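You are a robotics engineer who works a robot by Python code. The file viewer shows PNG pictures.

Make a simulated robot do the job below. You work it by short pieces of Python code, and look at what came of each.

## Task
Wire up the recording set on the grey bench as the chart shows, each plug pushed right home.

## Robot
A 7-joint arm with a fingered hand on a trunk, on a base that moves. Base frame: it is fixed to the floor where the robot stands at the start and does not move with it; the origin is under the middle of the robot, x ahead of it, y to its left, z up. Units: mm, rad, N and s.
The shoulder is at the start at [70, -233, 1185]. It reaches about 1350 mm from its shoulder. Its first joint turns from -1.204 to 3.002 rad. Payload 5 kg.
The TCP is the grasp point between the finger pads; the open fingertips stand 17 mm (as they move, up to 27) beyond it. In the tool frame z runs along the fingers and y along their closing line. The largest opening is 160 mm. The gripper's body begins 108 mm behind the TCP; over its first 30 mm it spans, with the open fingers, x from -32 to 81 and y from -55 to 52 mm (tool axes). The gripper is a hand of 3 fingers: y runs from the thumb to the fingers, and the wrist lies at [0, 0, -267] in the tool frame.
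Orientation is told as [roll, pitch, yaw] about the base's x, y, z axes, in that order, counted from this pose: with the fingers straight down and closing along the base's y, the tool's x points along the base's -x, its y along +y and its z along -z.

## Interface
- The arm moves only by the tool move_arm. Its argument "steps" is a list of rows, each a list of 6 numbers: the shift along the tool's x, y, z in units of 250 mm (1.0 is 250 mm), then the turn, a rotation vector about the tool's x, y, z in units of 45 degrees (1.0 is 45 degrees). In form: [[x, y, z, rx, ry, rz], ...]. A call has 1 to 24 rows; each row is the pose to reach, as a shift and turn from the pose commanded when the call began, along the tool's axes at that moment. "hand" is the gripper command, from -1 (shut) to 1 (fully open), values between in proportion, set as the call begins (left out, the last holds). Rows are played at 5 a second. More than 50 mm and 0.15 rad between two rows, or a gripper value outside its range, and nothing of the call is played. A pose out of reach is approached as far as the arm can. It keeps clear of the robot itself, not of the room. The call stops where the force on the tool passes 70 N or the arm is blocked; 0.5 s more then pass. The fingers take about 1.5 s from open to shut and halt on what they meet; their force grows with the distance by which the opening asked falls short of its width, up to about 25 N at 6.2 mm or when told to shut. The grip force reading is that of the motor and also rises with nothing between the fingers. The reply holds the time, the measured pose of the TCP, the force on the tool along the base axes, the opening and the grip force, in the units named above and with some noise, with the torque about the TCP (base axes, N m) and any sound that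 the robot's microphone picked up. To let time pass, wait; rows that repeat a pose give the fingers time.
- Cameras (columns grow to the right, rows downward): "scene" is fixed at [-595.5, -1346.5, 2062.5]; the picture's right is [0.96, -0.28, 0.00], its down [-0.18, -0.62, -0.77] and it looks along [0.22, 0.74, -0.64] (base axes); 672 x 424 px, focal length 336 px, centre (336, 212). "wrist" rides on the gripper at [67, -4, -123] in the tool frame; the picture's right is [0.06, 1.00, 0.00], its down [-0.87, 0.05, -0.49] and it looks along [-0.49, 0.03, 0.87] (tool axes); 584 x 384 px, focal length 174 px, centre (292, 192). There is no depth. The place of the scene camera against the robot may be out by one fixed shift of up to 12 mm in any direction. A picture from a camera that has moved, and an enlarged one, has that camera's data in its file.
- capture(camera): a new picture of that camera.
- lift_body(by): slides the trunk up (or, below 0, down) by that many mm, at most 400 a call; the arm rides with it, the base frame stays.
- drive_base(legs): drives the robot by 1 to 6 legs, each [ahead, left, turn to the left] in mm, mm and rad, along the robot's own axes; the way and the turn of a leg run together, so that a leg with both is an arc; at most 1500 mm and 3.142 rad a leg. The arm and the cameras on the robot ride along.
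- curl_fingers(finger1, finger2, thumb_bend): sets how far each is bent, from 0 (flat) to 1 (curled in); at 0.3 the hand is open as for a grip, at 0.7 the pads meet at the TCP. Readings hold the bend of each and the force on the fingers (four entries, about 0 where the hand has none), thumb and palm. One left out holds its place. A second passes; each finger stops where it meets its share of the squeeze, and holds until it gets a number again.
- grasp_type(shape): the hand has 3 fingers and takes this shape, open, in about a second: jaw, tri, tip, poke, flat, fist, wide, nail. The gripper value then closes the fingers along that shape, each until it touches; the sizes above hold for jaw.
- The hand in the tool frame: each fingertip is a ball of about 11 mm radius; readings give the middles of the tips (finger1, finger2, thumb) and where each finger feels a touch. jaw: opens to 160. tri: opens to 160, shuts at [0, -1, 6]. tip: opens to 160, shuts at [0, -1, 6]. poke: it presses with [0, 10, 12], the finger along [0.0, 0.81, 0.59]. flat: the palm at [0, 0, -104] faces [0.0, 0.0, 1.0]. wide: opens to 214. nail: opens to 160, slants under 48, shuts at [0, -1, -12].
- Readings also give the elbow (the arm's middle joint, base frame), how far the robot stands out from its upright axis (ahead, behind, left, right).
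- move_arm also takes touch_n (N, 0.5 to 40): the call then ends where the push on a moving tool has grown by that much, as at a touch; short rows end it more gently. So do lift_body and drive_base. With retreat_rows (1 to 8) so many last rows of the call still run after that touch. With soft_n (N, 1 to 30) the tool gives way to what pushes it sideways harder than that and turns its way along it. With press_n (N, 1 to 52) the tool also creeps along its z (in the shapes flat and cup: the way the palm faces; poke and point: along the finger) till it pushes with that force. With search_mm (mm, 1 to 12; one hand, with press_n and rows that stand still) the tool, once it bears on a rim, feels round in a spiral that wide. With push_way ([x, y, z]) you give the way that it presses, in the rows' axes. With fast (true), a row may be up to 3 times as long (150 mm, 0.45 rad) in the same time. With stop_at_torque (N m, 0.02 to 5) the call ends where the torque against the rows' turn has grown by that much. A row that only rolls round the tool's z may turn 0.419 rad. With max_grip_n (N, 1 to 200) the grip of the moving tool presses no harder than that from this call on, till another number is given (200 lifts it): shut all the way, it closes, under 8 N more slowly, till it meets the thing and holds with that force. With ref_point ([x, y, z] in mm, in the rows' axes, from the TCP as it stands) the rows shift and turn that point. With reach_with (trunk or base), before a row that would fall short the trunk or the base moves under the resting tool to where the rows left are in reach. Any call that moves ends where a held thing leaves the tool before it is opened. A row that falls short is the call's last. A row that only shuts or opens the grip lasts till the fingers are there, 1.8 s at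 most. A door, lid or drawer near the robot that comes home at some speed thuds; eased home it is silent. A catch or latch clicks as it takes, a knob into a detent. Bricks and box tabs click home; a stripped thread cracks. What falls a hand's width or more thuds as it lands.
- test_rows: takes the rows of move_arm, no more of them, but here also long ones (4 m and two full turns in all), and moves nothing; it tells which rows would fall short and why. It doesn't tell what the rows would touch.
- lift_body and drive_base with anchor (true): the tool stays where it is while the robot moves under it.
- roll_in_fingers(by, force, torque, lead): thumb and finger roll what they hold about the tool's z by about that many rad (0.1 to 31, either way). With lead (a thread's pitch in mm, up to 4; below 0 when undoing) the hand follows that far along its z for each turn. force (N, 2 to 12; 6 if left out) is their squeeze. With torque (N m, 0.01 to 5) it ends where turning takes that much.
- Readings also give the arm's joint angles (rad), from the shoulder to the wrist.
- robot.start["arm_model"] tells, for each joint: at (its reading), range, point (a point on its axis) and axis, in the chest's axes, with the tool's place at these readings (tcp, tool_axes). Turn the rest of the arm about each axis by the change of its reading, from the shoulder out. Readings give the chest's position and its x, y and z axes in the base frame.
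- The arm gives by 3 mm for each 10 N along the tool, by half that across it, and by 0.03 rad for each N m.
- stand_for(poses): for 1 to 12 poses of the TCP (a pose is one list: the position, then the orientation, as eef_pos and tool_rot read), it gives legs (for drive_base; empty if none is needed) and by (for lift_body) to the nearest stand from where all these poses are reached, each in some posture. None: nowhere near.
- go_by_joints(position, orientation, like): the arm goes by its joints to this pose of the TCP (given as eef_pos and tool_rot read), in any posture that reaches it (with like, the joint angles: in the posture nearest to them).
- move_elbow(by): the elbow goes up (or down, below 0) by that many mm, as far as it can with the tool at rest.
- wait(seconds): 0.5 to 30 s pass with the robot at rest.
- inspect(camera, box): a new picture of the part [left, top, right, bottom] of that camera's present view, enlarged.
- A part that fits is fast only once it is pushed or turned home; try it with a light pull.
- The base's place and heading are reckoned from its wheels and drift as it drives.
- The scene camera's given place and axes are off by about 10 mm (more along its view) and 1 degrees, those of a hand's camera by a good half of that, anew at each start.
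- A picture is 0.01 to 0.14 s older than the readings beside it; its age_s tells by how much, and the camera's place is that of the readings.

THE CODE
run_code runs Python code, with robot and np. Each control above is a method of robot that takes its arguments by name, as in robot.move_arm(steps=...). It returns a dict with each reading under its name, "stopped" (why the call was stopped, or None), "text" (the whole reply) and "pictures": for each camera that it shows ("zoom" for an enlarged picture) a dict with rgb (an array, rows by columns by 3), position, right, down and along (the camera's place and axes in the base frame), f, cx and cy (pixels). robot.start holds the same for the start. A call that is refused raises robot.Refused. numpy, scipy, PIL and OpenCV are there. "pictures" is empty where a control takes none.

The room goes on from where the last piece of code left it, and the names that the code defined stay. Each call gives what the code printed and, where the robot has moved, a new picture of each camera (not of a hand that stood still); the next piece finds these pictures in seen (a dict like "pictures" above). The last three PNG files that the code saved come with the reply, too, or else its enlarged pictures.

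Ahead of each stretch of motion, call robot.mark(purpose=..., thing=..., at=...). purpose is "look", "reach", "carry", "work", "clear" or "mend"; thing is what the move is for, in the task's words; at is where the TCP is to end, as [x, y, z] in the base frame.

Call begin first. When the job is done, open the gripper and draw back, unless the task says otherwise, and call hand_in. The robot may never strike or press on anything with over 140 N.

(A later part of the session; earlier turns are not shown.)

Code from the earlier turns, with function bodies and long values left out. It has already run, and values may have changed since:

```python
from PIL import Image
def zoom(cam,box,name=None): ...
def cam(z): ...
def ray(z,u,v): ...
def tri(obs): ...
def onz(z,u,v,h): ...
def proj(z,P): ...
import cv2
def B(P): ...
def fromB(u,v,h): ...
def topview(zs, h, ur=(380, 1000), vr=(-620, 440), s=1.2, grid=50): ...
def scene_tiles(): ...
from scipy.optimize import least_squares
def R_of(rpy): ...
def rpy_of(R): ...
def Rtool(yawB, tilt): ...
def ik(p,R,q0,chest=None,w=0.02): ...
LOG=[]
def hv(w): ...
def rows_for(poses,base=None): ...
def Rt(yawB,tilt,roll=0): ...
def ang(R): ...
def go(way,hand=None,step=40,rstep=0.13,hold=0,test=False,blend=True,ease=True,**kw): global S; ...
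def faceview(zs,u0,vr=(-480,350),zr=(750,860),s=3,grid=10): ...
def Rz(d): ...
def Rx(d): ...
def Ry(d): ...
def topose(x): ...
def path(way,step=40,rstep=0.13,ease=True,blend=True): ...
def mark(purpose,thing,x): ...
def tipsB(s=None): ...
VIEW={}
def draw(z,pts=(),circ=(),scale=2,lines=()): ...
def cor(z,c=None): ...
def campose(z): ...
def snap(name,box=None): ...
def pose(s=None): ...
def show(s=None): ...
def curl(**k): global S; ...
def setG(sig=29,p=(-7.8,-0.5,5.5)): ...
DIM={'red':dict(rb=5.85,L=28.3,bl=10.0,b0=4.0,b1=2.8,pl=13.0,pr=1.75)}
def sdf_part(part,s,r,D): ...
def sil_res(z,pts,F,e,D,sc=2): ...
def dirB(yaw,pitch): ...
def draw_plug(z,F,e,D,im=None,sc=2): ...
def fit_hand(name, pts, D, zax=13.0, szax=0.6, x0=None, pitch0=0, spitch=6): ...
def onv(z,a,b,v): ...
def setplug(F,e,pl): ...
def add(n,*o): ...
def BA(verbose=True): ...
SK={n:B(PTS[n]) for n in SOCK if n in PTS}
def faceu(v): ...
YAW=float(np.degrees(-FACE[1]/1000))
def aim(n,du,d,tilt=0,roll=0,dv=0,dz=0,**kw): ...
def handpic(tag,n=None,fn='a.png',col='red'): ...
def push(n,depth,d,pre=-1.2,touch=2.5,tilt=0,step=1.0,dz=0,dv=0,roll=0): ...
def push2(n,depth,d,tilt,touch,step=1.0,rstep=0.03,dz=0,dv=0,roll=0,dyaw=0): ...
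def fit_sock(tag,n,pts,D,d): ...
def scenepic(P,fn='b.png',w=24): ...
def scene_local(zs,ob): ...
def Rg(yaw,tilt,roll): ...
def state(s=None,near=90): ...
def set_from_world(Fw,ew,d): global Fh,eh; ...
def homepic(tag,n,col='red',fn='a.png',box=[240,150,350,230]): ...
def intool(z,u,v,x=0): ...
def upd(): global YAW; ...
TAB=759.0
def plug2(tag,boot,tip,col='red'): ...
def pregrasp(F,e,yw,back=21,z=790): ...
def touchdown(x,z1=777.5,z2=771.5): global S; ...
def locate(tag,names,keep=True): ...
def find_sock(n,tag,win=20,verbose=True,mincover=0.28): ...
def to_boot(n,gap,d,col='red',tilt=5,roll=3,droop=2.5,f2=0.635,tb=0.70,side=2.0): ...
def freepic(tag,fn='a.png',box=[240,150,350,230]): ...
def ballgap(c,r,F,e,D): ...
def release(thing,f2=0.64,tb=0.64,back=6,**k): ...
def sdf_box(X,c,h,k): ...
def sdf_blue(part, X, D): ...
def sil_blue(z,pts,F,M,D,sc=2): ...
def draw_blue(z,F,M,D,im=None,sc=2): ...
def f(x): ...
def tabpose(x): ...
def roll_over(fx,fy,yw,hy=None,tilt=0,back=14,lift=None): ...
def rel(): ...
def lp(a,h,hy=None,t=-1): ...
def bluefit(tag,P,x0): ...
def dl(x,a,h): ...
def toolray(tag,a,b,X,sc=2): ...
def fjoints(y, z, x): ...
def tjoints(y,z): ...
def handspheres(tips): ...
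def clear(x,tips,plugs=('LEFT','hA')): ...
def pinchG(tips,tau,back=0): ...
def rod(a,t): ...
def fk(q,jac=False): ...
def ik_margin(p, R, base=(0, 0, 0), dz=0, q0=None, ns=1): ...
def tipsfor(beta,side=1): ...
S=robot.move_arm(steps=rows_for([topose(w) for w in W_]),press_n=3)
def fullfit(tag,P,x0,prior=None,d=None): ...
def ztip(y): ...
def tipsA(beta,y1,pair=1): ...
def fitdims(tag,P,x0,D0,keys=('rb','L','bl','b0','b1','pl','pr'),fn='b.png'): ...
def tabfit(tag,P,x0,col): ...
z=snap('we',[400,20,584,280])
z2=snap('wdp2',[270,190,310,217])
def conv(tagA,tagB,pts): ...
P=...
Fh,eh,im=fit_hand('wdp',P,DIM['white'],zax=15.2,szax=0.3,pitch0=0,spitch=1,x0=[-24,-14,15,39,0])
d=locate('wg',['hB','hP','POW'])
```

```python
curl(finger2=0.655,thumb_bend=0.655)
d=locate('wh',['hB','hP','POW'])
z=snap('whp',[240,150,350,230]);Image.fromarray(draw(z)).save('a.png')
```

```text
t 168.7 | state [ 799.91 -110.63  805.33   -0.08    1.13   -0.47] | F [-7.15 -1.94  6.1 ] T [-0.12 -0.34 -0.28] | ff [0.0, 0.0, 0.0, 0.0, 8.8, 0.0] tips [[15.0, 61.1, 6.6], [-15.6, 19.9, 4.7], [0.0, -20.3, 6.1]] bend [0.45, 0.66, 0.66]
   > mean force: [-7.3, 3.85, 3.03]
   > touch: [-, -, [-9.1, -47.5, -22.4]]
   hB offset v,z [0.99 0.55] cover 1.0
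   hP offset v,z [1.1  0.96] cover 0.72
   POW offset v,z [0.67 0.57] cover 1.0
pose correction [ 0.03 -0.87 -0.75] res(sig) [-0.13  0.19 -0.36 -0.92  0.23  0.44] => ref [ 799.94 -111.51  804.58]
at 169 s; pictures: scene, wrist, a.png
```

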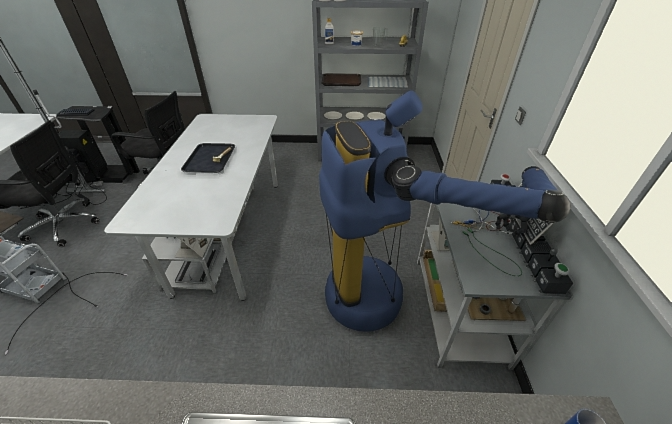

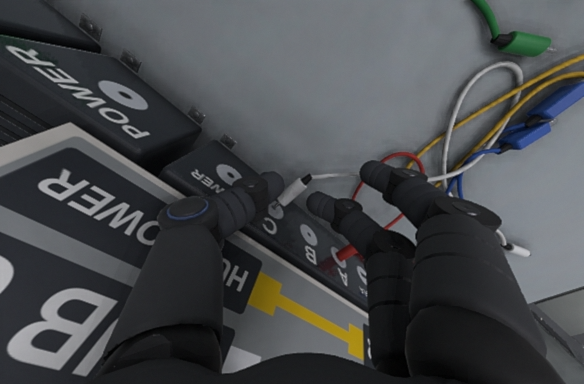

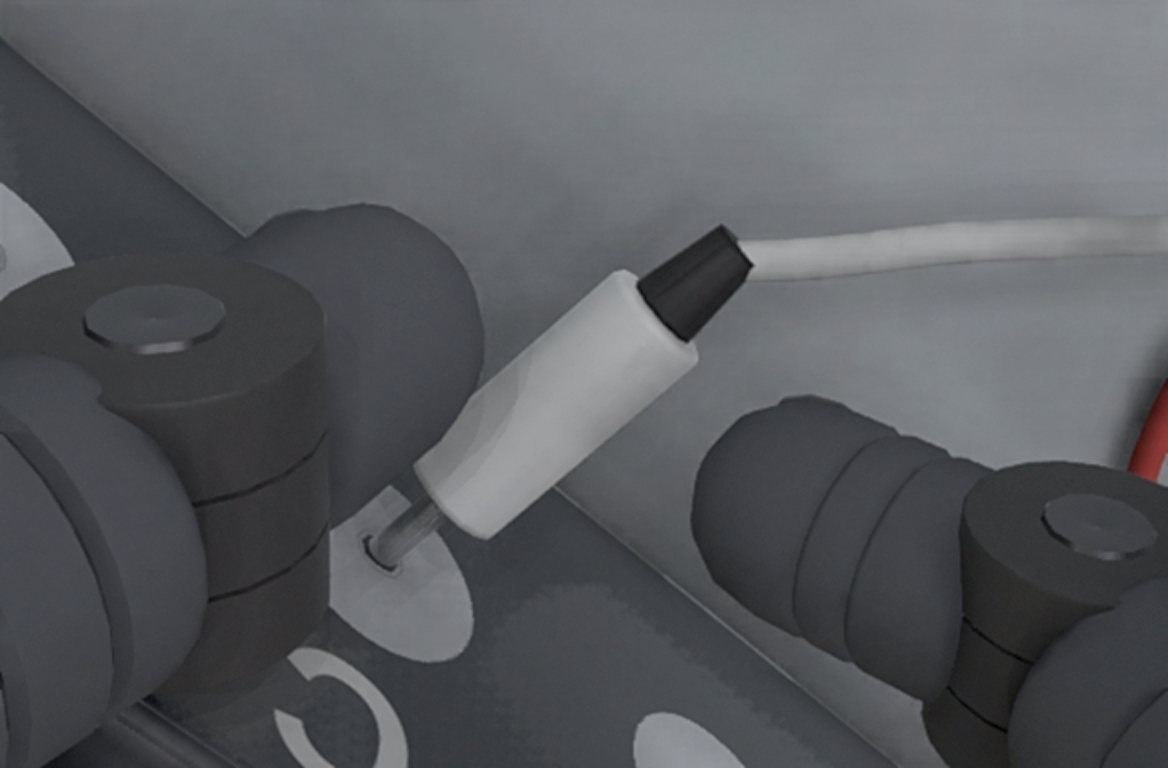

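```python
P={'body':[(416,467),(520,365),(620,270),(697,355),(590,450),(488,538),(450,520)],'boot':[(650,276),(722,226),(752,266),(695,334)]}
Fs,es,im=fit_sock('whp','hC',P,DIM['white'],d);Image.fromarray(im).save('b.png')
def bootpose(Fs,es,col,behind=6.0,tilt=5,roll=0):
    q=B(Fs-es*(DIM[col]['L']+behind));return [q[0],q[1],q[2],YAW,tilt,roll]
xq=bootpose(Fs,es,'white',roll=3);print(xq)
setG(33,(-7.5,-1.0,5.6));x=state();print(x)
```

```text
gap,yaw,pitch [ 9.35 -7.16 11.72] res [-0.23 -0.69  0.26  0.16 -0.02  0.31  0.22 -0.07  0.29 -0.21 -0.12]
[np.float64(753.6428793418095), np.float64(-106.13091671614711), np.float64(792.0325802255855), 0.46160637471628047, 5, 3]
[ 765.64 -111.01  814.2     7.65    0.87   -0.59]
at 169 s; pictures: b.png
```

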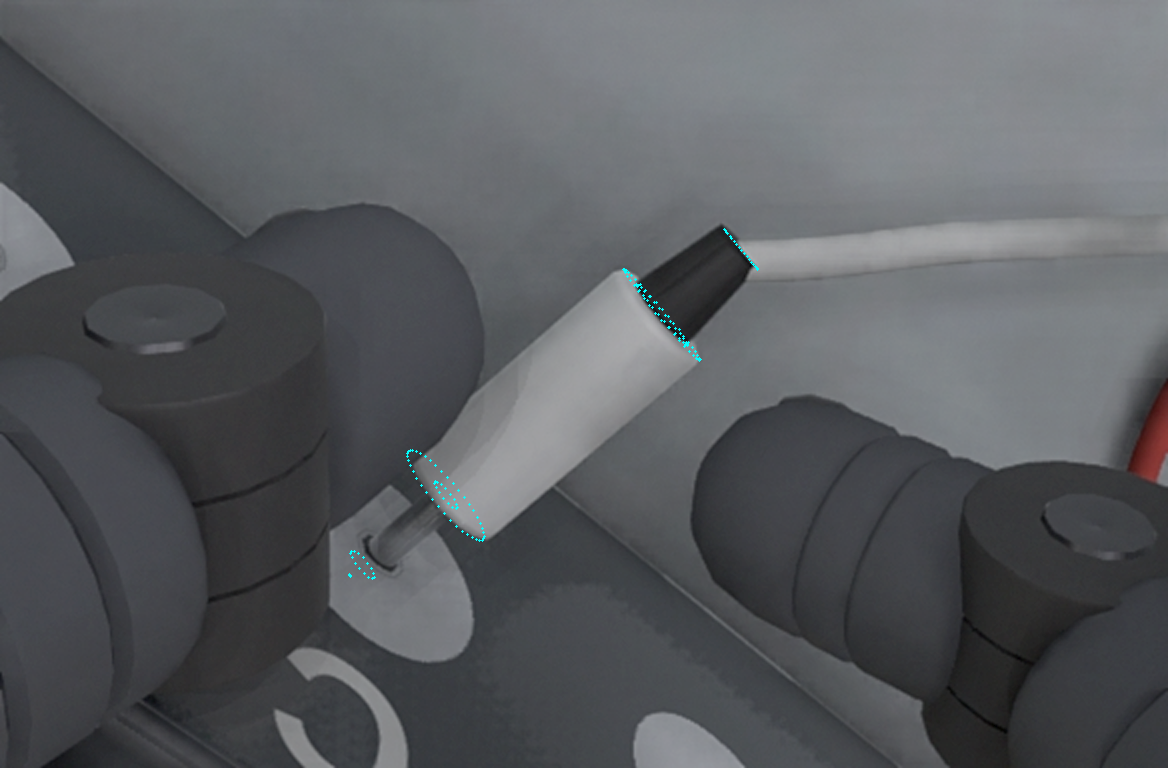

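```python
mark('work','white plug into hub C',[SK['hC'][0]-30,SK['hC'][1],801,0,0,0])
go([[757,-108.5,812,4,3,1],[752.5,-106,799.5,YAW,5,3]],step=8,hold=1)
d=locate('wi',['hB','hP','POW'])
z=snap('wip',[240,150,350,230]);Image.fromarray(draw(z)).save('a.png')
zs=scenepic([770,-111,800],'b.png',w=14)
```

```text
t 170.3 | state [ 751.78 -105.17  796.68    0.73    3.97    3.58] | F [-0.19 -0.7   0.5 ] T [-0.01 -0.01  0.  ] | ff [0.1, 0.1, 0.1, 0.0, 0.0, 0.1] tips [[15.0, 61.1, 6.6], [-15.4, 19.4, 6.8], [-0.5, -21.9, 4.4]] bend [0.45, 0.65, 0.65]
   hB offset v,z [ 1.19 -0.13] cover 1.0
   hP offset v,z [0.71 0.23] cover 0.36
   POW offset v,z [0.07 0.1 ] cover 1.0
pose correction [ 0.52 -0.53 -0.59] res(sig) [-0.45  0.23 -0.28 -0.49  0.31  0.03] => ref [ 752.3  -105.7   796.09]
at 170 s; pictures: scene, wrist, a.png, b.png
```

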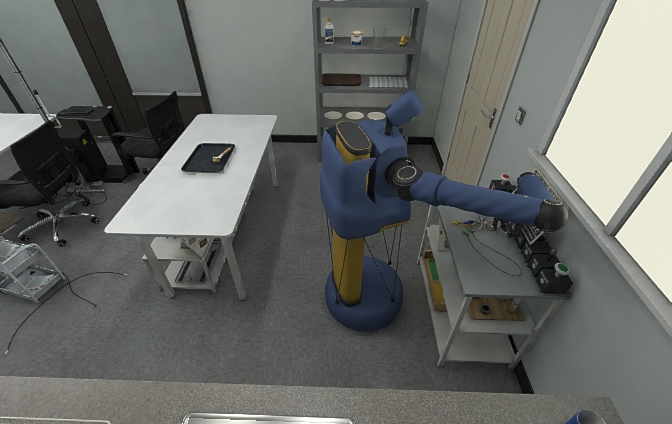

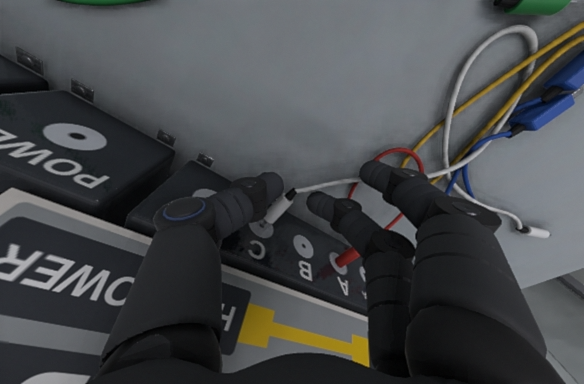

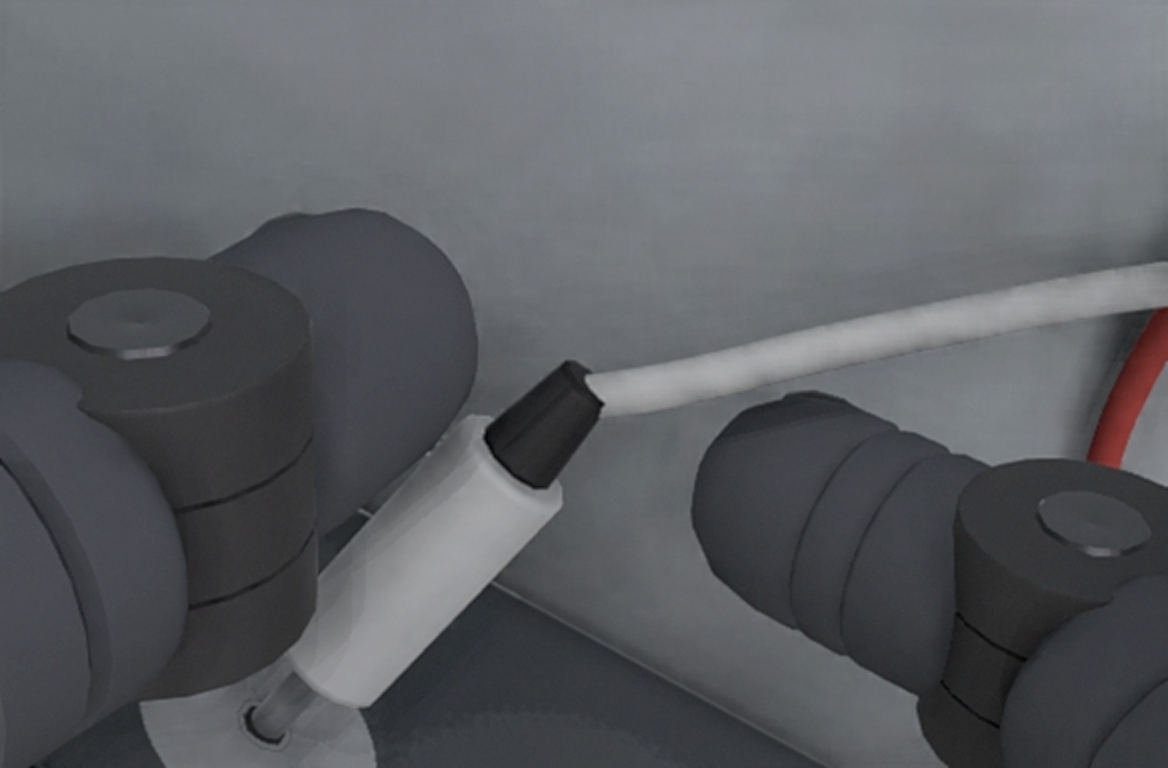

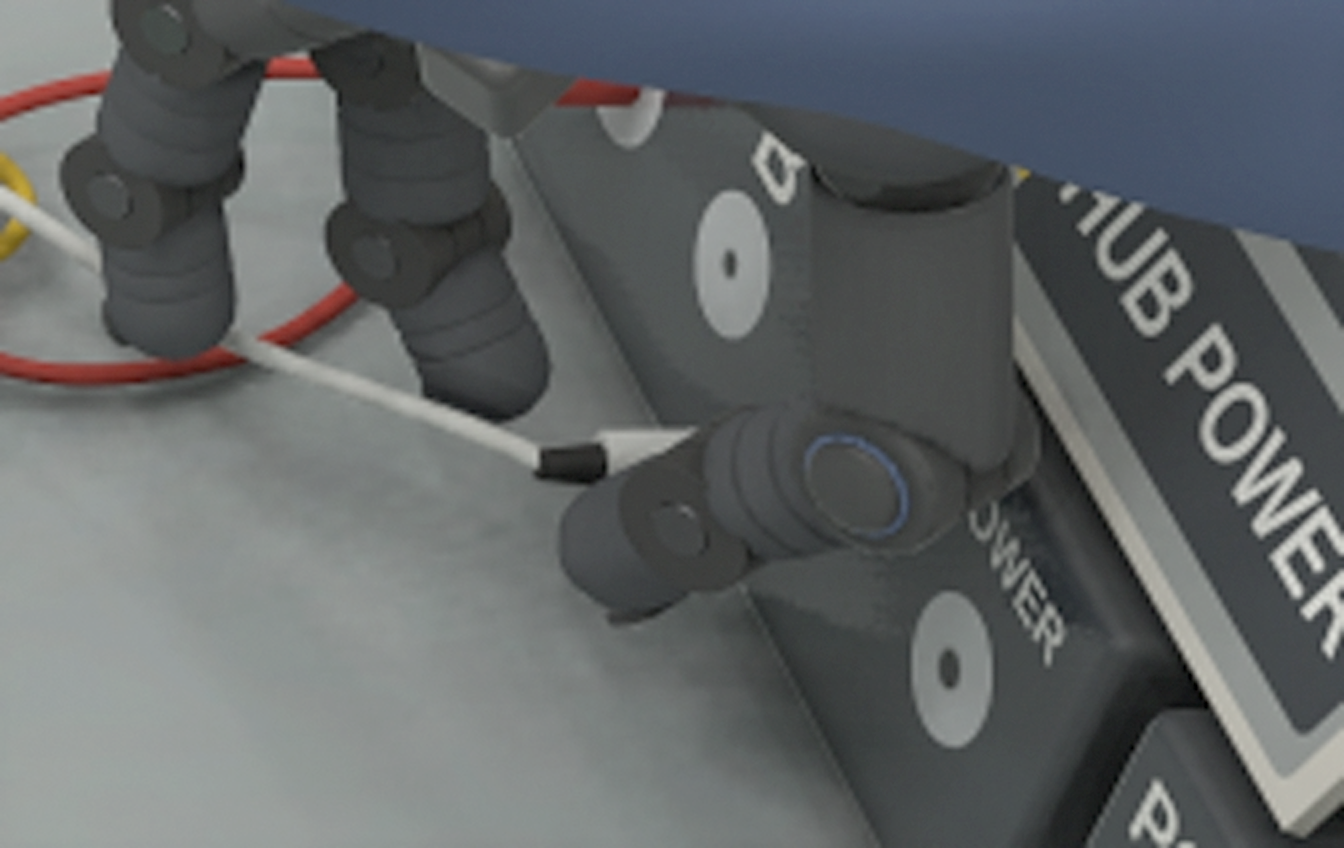

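```python
def fit_sock2(tag,n,pts,D,d,zs=None,spx=None,refs=None):
    z=cor(VIEW[tag]);z['position']=z['position']+fromB(*d);K=fromB(*SK[n])
    off=np.mean([np.array(q)/2-proj(zs,fromB(*SK[m])) for m,q in refs.items()],0) if zs else 0
    def un(x):
        e=dirB(YAW+x[1],x[2]);return K-e*x[0],e
    def f(x):
        F,e=un(x);r=np.r_[sil_res(z,pts,F,e,D)/0.15,x[2]/10]
        if zs:r=np.r_[r,(proj(zs,F-e*(D['L']+D['bl']))+off-np.array(spx)/2)*2/1.5]
        return r
    s=least_squares(f,[8,0,0],jac='3-point')
    print('gap,yaw,pitch',s.x,'res',s.fun.round(1))
    F,e=un(s.x);return F,e,draw_plug(z,F,e,D)
P={'body':[(468,417),(400,495),(320,578),(562,500),(470,600),(368,705),(320,693)],'boot':[(500,415),(570,360),(603,405),(560,475)]}
Fs,es,im=fit_sock2('wip','hC',P,DIM['white'],d,zs,(537,463),{'hB':(730,264),'hP':(949,668)});Image.fromarray(im).save('b.png')
xq=bootpose(Fs,es,'white',roll=3);print(np.array(xq),state()[:3]+d)
```

```text
gap,yaw,pitch [ 9.88 -4.63  6.08] res [ 0.  -3.3 -2.2  0.5  0.4  1.9 -1.3  0.7  0.9 -2.9  1.   0.6 -2.2  0.2]
[ 752.27 -107.92  796.24    0.46    5.      3.  ] [ 752.3  -105.7   796.09]
at 170 s; pictures: b.png
```

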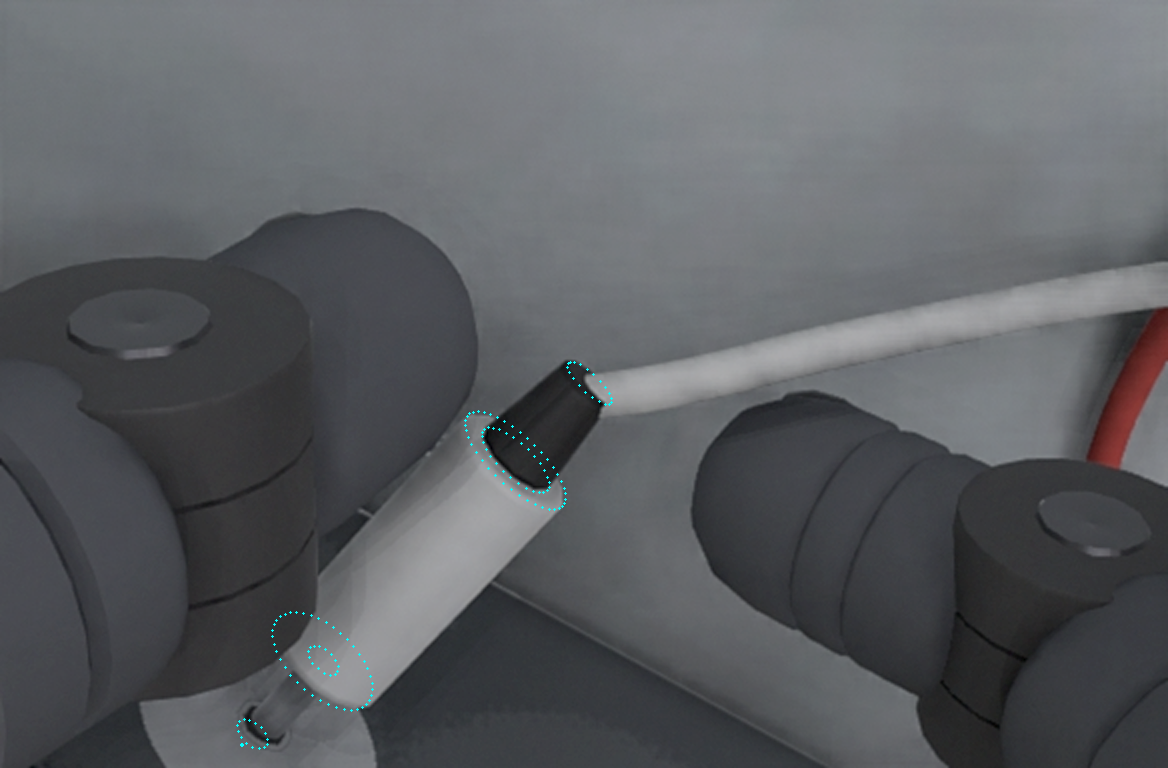

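```python
def home(n,d,end=29.5,touch=17,tilt=5,roll=3,dz=0.3):
    k=SK[n]-d;x=state()
    return go([[x[0]+2.5,(x[1]+k[1])/2,(x[2]+k[2]+dz)/2,YAW,tilt,roll],[x[0]+5,k[1]-0.3,k[2]+dz,YAW,tilt,roll],[k[0]-end,k[1]-0.2,k[2]+dz,YAW,tilt,roll]],step=1.5,ease=False,blend=False,touch_n=touch)
x=state();x[1]-=1.8;x[2]+=0.3
go([x],step=3,ease=False)
curl(finger2=0.715,thumb_bend=0.715)
handpic('wj',None,fn='a.png',col='white') if 0 else Image.fromarray(draw(snap('wj',[240,150,350,230]))).save('a.png')
if S['finger forces'][1]>2 and S['finger forces'][4]>2:
    home('hC',d)
    d=locate('wk',['hB','hP','POW'])
    homepic('wkp','hC',col='white',fn='b.png')
```

```text
t 170.9 | state [ 752.34 -107.02  796.57    0.61    3.95    3.49] | F [0.25 0.19 0.5 ] T [0.02 0.01 0.01] | ff [0.1, 0.1, 0.0, 0.0, 0.0, 0.0] tips [[15.0, 61.1, 6.6], [-15.4, 19.4, 6.8], [-0.5, -21.9, 4.4]] bend [0.45, 0.65, 0.65]
t 172.1 | state [ 751.79 -106.92  796.52    0.64    3.91    3.49] | F [-1.93  0.1   0.4 ] T [-0.03  0.03  0.05] | ff [0.1, 1.7, 0.0, 0.1, 0.9, 0.0] tips [[15.0, 61.1, 6.6], [-14.8, 7.4, 5.4], [-0.3, -9.3, 2.8]] bend [0.45, 0.71, 0.7]
   > mean force: [-0.38, -0.09, 0.09]
   > touch: [-, [-13.5, 0.1, 3.5], [-6.4, -5.3, 4.2]]
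at 172 s; pictures: scene, wrist, a.png
```

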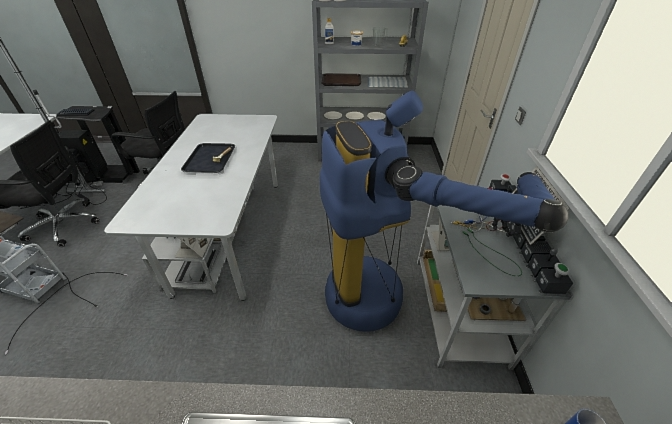

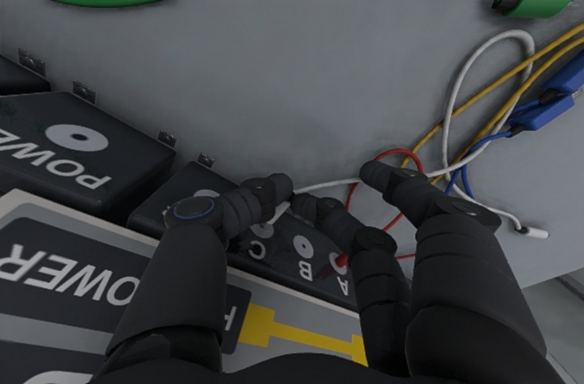

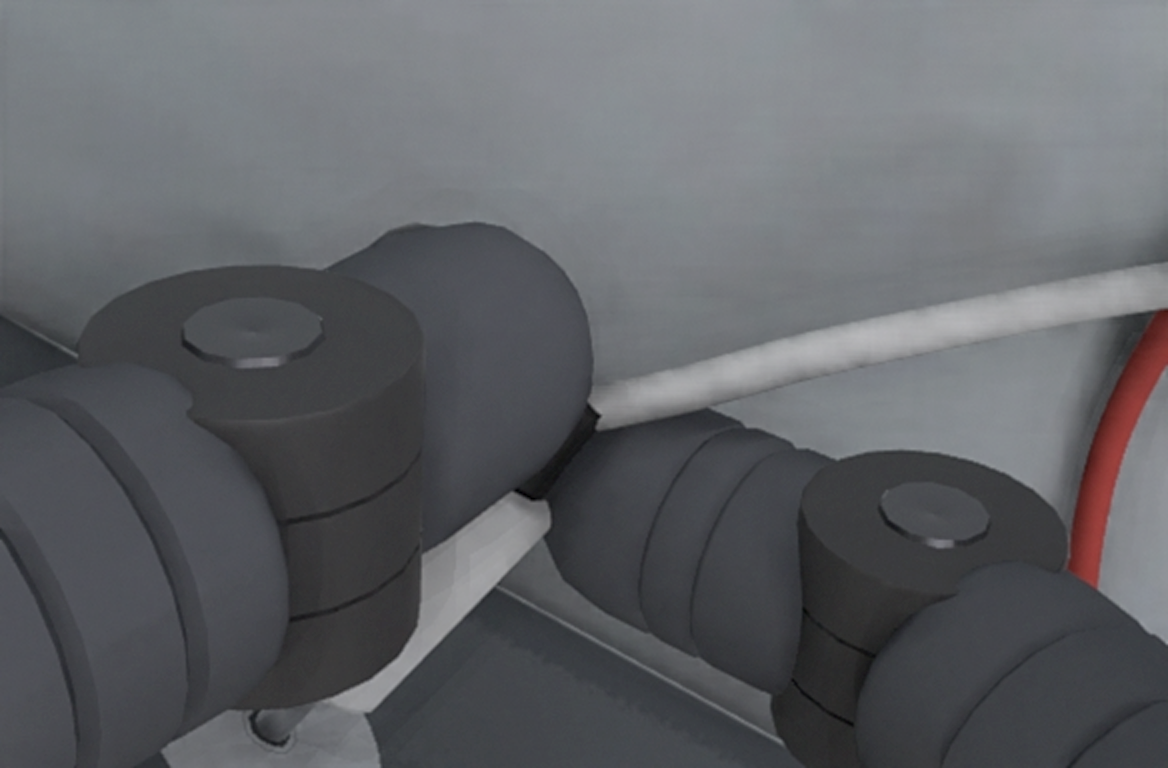

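```python
home('hC',d)
d=locate('wk',['hB','hP','POW'])
homepic('wkp','hC',col='white',fn='b.png')
```

```text
t 176.1 | state [ 766.67 -113.54  802.24    0.82    4.69    3.11] | F [-0.03  0.41  1.1 ] T [-0.02 -0.01  0.02] | ff [0.0, 0.0, 0.0, 0.0, 0.0, 0.0] tips [[15.0, 61.1, 6.6], [-15.1, 9.1, 6.8], [-0.1, -10.0, 3.8]] bend [0.45, 0.7, 0.71]
   hB offset v,z [-0.29  0.2 ] cover 1.0
   hP offset v,z [-0.45  0.87] cover 0.61
   POW offset v,z [-0.73  0.89] cover 1.0
pose correction [ 0.14  0.64 -0.79] res(sig) [-0.34  0.77 -0.23 -0.6   0.7  -0.29] => ref [ 766.81 -112.9   801.45]
at 176 s; pictures: scene, wrist, b.png
```

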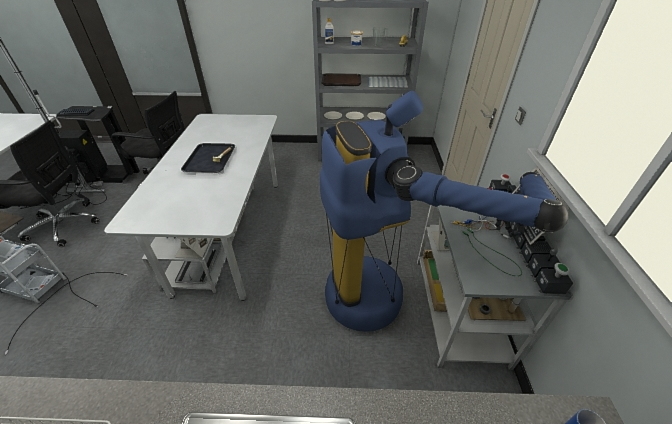

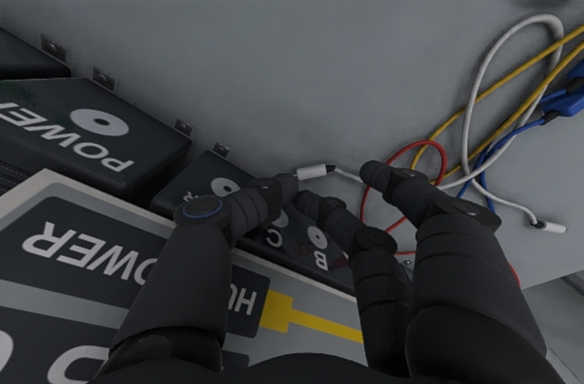

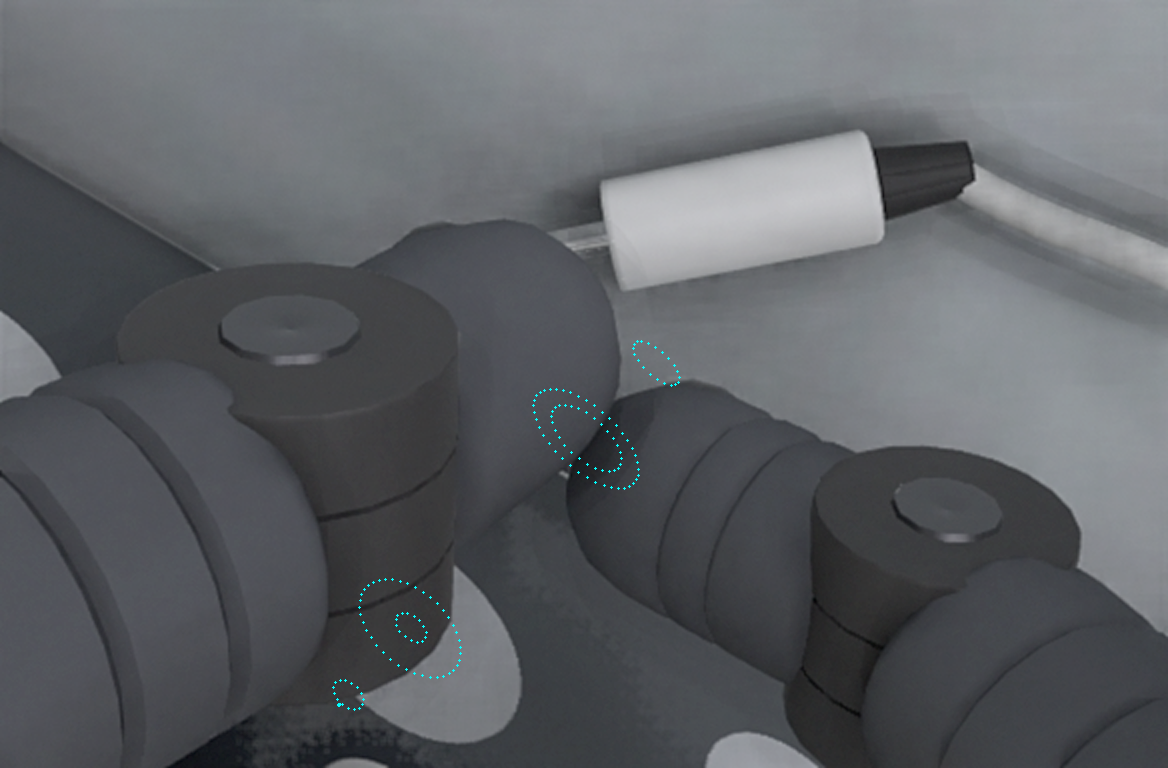

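```python
P={'body':[(602,183),(730,157),(860,131),(875,150),(884,235),(750,266),(628,289),(610,240)],'boot':[(900,146),(968,141),(975,175),(920,208)],'pin':[(560,233),(595,226),(598,258)]}
F,e,yw=tabfit('wkp',P,[770,-115,-40],'white')
setG(33,(-7.7,-0.3,5.4))
for back in (21,24):
  for tilt in (0,):
    xg=pregrasp(F,e,yw,back=back,z=773);print(np.round(xg,1),clear(xg,[[15,61,7],[-15,20,6],[0,-22,5]]),clear(xg,[[15,61,7],[-15,8,4],[0,-9,3]]))
print(LOG[-1]['text'])
```

```text
wkp white [ 766.01 -109.39  -39.88] res [ 0.37  0.03 -0.03  0.24 -0.06 -0.   -0.07 -0.16 -0.06 -0.02 -0.15 -0.02
 -0.14 -0.16  0.08]
[749.9 -95.9 773.  -39.9   0.    0. ] {'table': (1.4, 'f10'), 'box': (17.2, 'f22'), 'LEFT': (302.7, 'f11'), 'hA': (-0.2, 'f11'), 'chart': (20.1, 'f22')} {'table': (1.4, 'f10'), 'box': (17.6, 'f22'), 'LEFT': (302.7, 'f11'), 'hA': (-0.2, 'f11'), 'chart': (19.8, 'f22')}
[747.6 -94.  773.  -39.9   0.    0. ] {'table': (1.4, 'f10'), 'box': (19.5, 'f22'), 'LEFT': (300.9, 'f11'), 'hA': (0.3, 'f10'), 'chart': (22.2, 'f22')} {'table': (1.4, 'f10'), 'box': (19.9, 'f22'), 'LEFT': (300.9, 'f11'), 'hA': (0.3, 'f10'), 'chart': (22.0, 'f22')}
t: 176.1
eef_pos: [683.9, -349.7, 806.5]
tool_rot: [0.001, -0.101, 0.268]
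wrist_force: [0.1, 0.4, 1.1]
ft_torque: [-0.02, 0.0, 0.02]
width: 57.1
gripper_force: 0.0
shape: fingers
bend: [0.45, 0.7, 0.71]
finger forces: [0.0, 0.0, 0.0, 0.0, 0.0, 0.0]
fingertips: [[15.0, 61.1, 6.6], [-15.1, 9.1, 6.8], [-0.1, -10.0, 3.8]]
joint angles: [1.916, 0.977, -2.08, 2.053, -1.218, -0.005, 0.771]
elbow: [397.9, -679.8, 1287.8]
joints allow a turn about the tool's z of: [2.269, -3.84]
trunk travel left (down, up): [-578.0, 362.0]
robot x, y, heading: [0.0, -1.7, -0.001]
stands out: [719.0, 280.0, 280.0, 782.0]
chest position: [4.2, -5.5, 1187.5]
chest axes: [[1.0, 0.0, -0.0039], [0.0, 1.0, 0.0049], [0.0039, -0.0049, 1.0]]
at 176 s; pictures: none, as the robot has not moved
```

```python
def plan(tag,x,tips,ur,vr,s=4,fn='a.png',extra=[]):
    im=topview([cor(VIEW[t]) for t in ([tag] if isinstance(tag,str) else tag)],TAB+3,ur=ur,vr=vr,s=s,grid=20);im=np.clip(255*(im/255.)**0.7,0,255).astype(np.uint8)
    for xx in [x]+extra:
        p,R=topose(xx)
        for t in tips:
            q=B(p+R@np.array(t,float));cv2.circle(im,(int((vr[1]-q[1])*s),int((ur[1]-q[0])*s)),int(11*s),(0,255,255),1)
    Image.fromarray(im).save(fn)
snap('wl')
xg=pregrasp(F,e,yw,back=21,z=773)
plan('wl',xg,[[15,61,7],[15,45,7],[-15,20,6],[0,-22,5]],(640,800),(-170,40),s=5)
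```

```text
at 176 s; pictures: a.png
```

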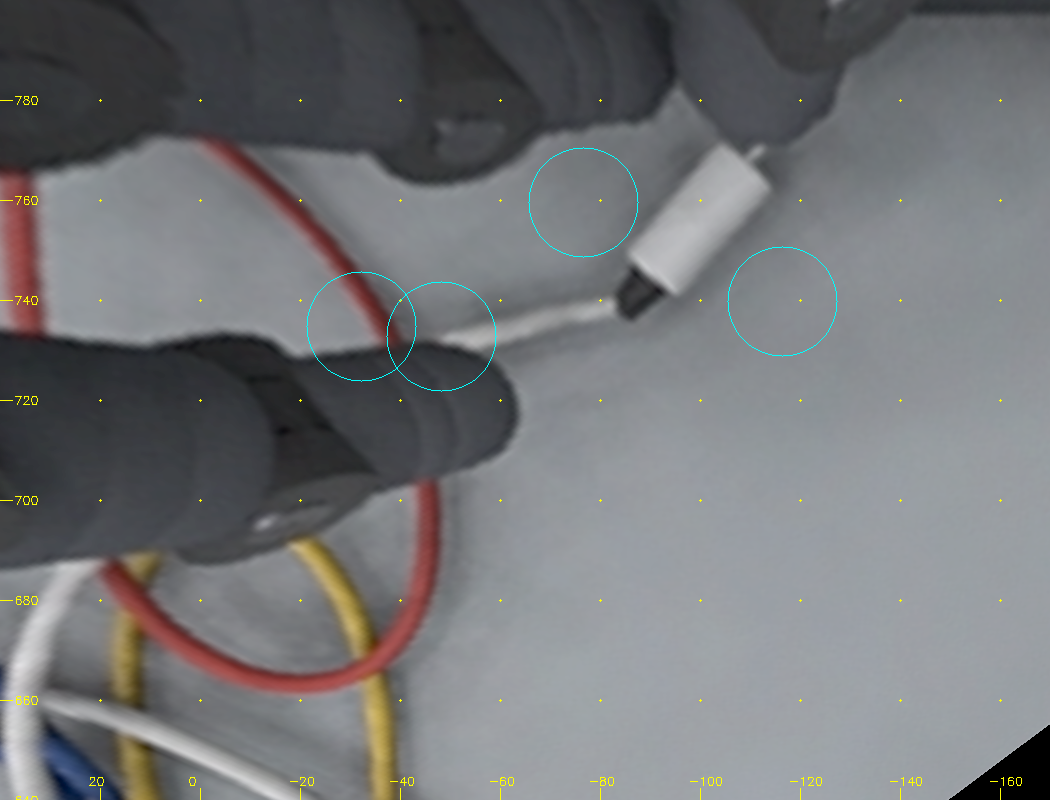

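```python
xg=pregrasp(F,e,yw,back=21,z=792);xg[5]=1.5
mark('mend','white plug',[*xg[:2],774,*xg[3:]])
go([[755,-108,803,-12,2,2],xg],step=14)
curl(finger2=0.65,thumb_bend=0.65)
z=snap('wm',[240,140,350,220]);Image.fromarray(draw_plug(cor(z),fromB(*F),dirB(yw,0),DIM['white'])).save('a.png')
```

```text
t 177.9 | state [748.71 -95.31 790.38 -40.15   0.47   1.47] | F [ 0.35 -0.73 -0.2 ] T [-0.03 -0.02 -0.02] | ff [0.0, 0.0, 0.1, 0.0, 0.1, 0.0] tips [[15.0, 61.1, 6.6], [-15.1, 9.1, 6.8], [-0.1, -10.0, 3.8]] bend [0.45, 0.7, 0.71]
t 178.7 | state [748.83 -95.45 790.49 -40.05   0.48   1.48] | F [-0.09  0.28 -0.4 ] T [0.01 0.03 0.01] | ff [0.1, 0.0, 0.0, 0.0, 0.1, 0.0] tips [[15.0, 61.1, 6.6], [-15.0, 19.8, 5.9], [0.3, -22.2, 4.8]] bend [0.45, 0.65, 0.65]
   > mean force: [-0.05, 0.13, 0.0]
at 179 s; pictures: scene, wrist, a.png
```

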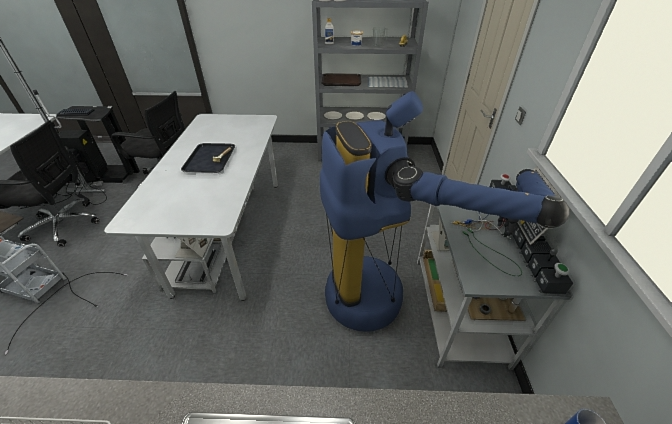

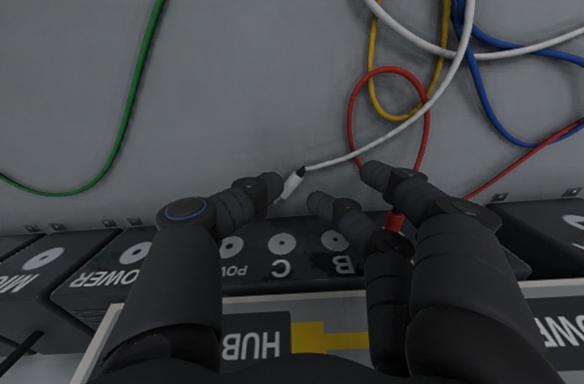

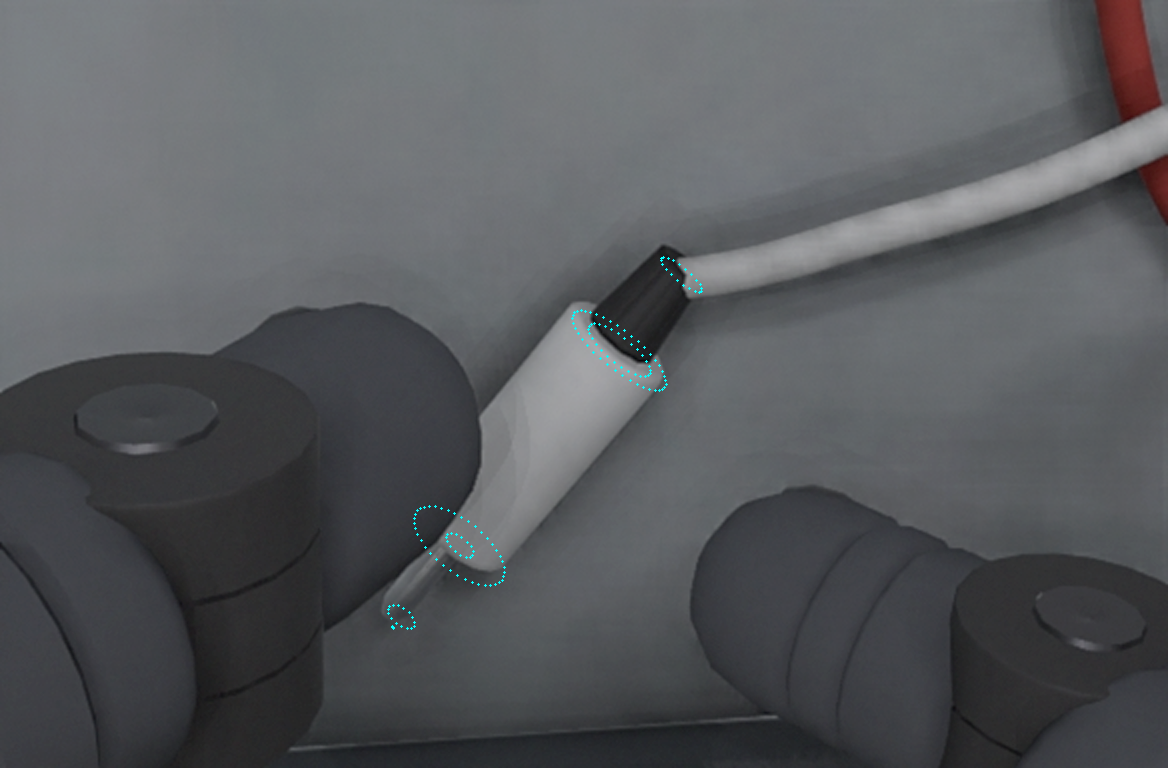

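```python
d=locate('wn',['hB','hC','hP','POW','MIC'])
P={'body':[(574,304),(525,360),(482,412),(658,385),(590,460),(505,558),(488,571),(458,560)],'pin':[(383,610),(395,622),(418,603),(445,562)],'boot':[(664,245),(625,283),(680,310)]}
F,e,yw=tabfit('wm',P,[*F[:2],yw],'white')
xg=pregrasp(F,e,yw,back=22.5);xg[5]=1.5
touchdown(xg)
curl(finger2=0.73,thumb_bend=0.73)
x=state();mark('mend','white plug to hub C',[SK['hC'][0]-8,SK['hC'][1],801,0,0,0])
go([[x[0],x[1],x[2]+14,x[3],0,x[5]],[x[0]-3,x[1]-3,x[2]+28,x[3]+5,0,x[5]]],step=8)
z=snap('wo',[240,150,350,230]);Image.fromarray(draw(z)).save('a.png')
```

```text
hB offset v,z [ 0.07 -1.96] cover 0.72
   hC offset v,z [-0.08 -1.76] cover 1.0
   hP offset v,z [-0.28 -1.92] cover 0.69
   POW offset v,z [-2.18 -2.14] cover 0.83
   MIC offset v,z [-3.23 -2.38] cover 1.0
pose correction [1.23 0.1  0.73] res(sig) [ 0.64  0.14 -0.62 -0.32 -1.04  0.1   0.89  0.44  0.1   0.76] => ref [750.06 -95.35 791.23]
wm white [ 764.41 -109.71  -40.85] res [-0.09  0.01  0.05  0.16 -0.06 -0.04  0.17 -0.15 -0.28  0.26  0.12 -0.52
  0.03 -0.21 -0.26]
t 181.7 | state [746.12 -96.47 774.33 -40.67  -0.02   1.57] | F [-0.32 -0.32  0.1 ] T [0.01 0.03 0.  ] | ff [0.1, 0.0, 0.0, 0.1, 0.0, 0.0] tips [[15.0, 61.1, 6.6], [-15.0, 19.8, 5.9], [0.2, -22.8, 5.7]] bend [0.45, 0.65, 0.64]
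   > stopped in row 8: the force on the tool changed by as much as was asked; the commanded pose now lies on the row's line, as far along as the tool got
t 182.9 | state [746.08 -96.58 774.65 -40.68  -0.03   1.59] | F [ 0.03 -0.41  1.3 ] T [-0.03  0.   -0.02] | ff [0.0, 10.4, 0.0, 0.0, 11.2, 0.0] tips [[15.0, 61.1, 6.6], [-15.2, 8.8, 3.9], [0.7, -5.8, 2.1]] bend [0.45, 0.71, 0.73]
   > mean force: [-0.32, -0.27, 0.15]
   > touch: [-, [-9.5, 6.1, 14.5], [-4.9, -3.3, 10.8]]
t 184.3 | state [745.57 -97.78 801.31 -36.16  -0.02   1.64] | F [ 0.09 -0.6  -0.1 ] T [-0.   -0.03 -0.01] | ff [0.0, 10.9, 0.0, 0.0, 11.0, 0.0] tips [[15.0, 61.1, 6.6], [-15.0, 10.4, 4.2], [0.6, -4.9, 1.4]] bend [0.45, 0.71, 0.73]
   > touch: [-, [-8.3, 5.9, 15.0], [-5.2, -1.7, 10.7]]
at 184 s; pictures: scene, wrist, a.png
```

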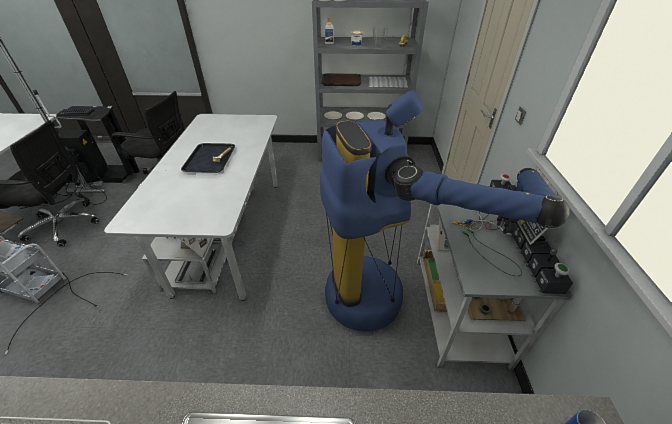

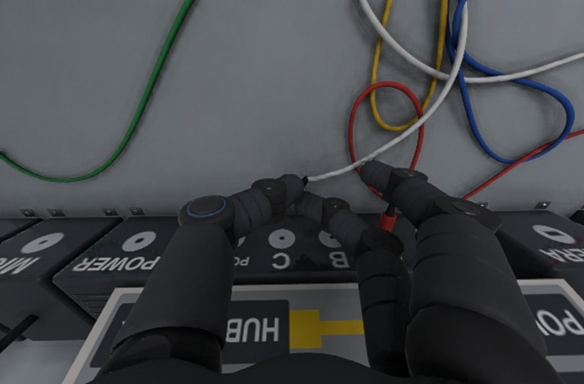

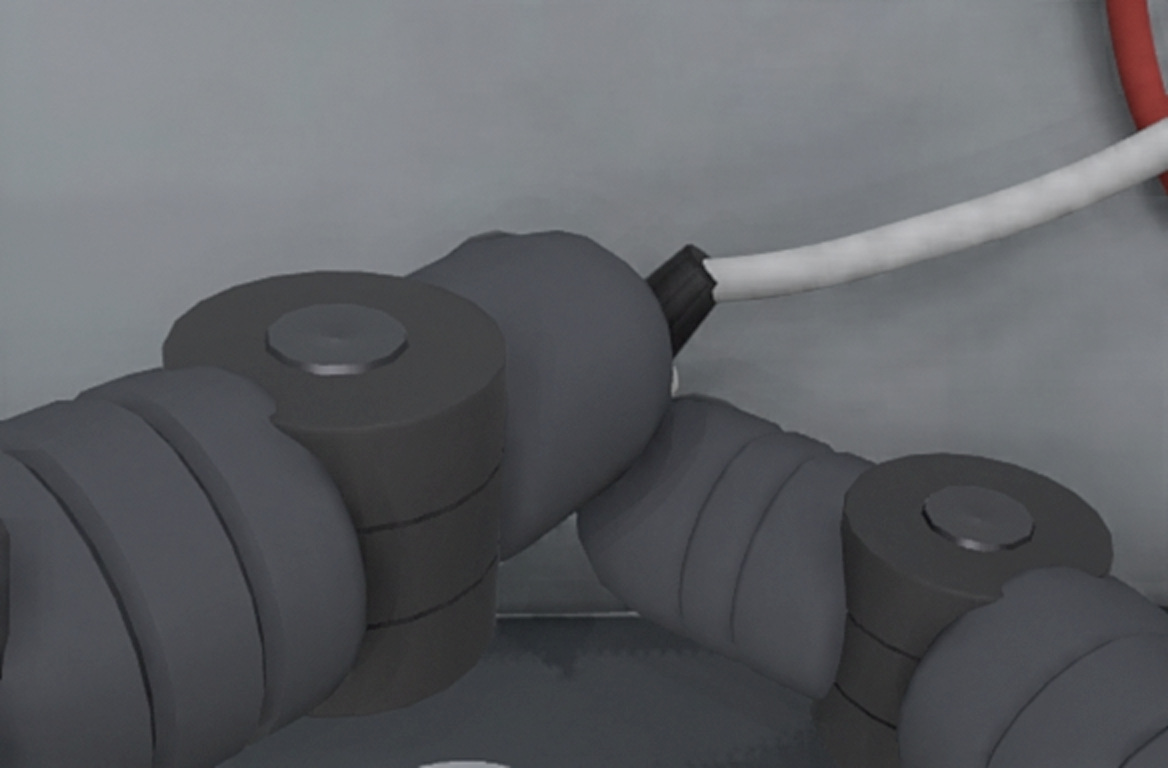

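```python
z=snap('wo2',[290,168,320,196]);Image.fromarray(draw(z)).save('a.png')
zs=scenepic([760,-108,792],'b.png',w=12);print(VIEW['wo2']['rgb'].shape, zs['rgb'].shape)
d=locate('wo3',['hB','hC','hP','POW','MIC','CAM'])
```

```text
(384, 584, 3) (424, 672, 3)
   hB offset v,z [0.33 0.03] cover 0.53
   hC offset v,z [0.38 0.13] cover 1.0
   POW offset v,z [-0.69 -0.64] cover 1.0
   MIC offset v,z [-1.43 -1.1 ] cover 1.0
   CAM offset v,z [-0.33  1.33] cover 1.0
pose correction [ 0.42 -0.36 -0.35] res(sig) [ 0.33 -0.15 -0.12 -0.49  0.41  1.08 -0.44  1.53 -0.58 -1.91] => ref [745.99 -98.14 800.96]
at 184 s; pictures: a.png, b.png
```

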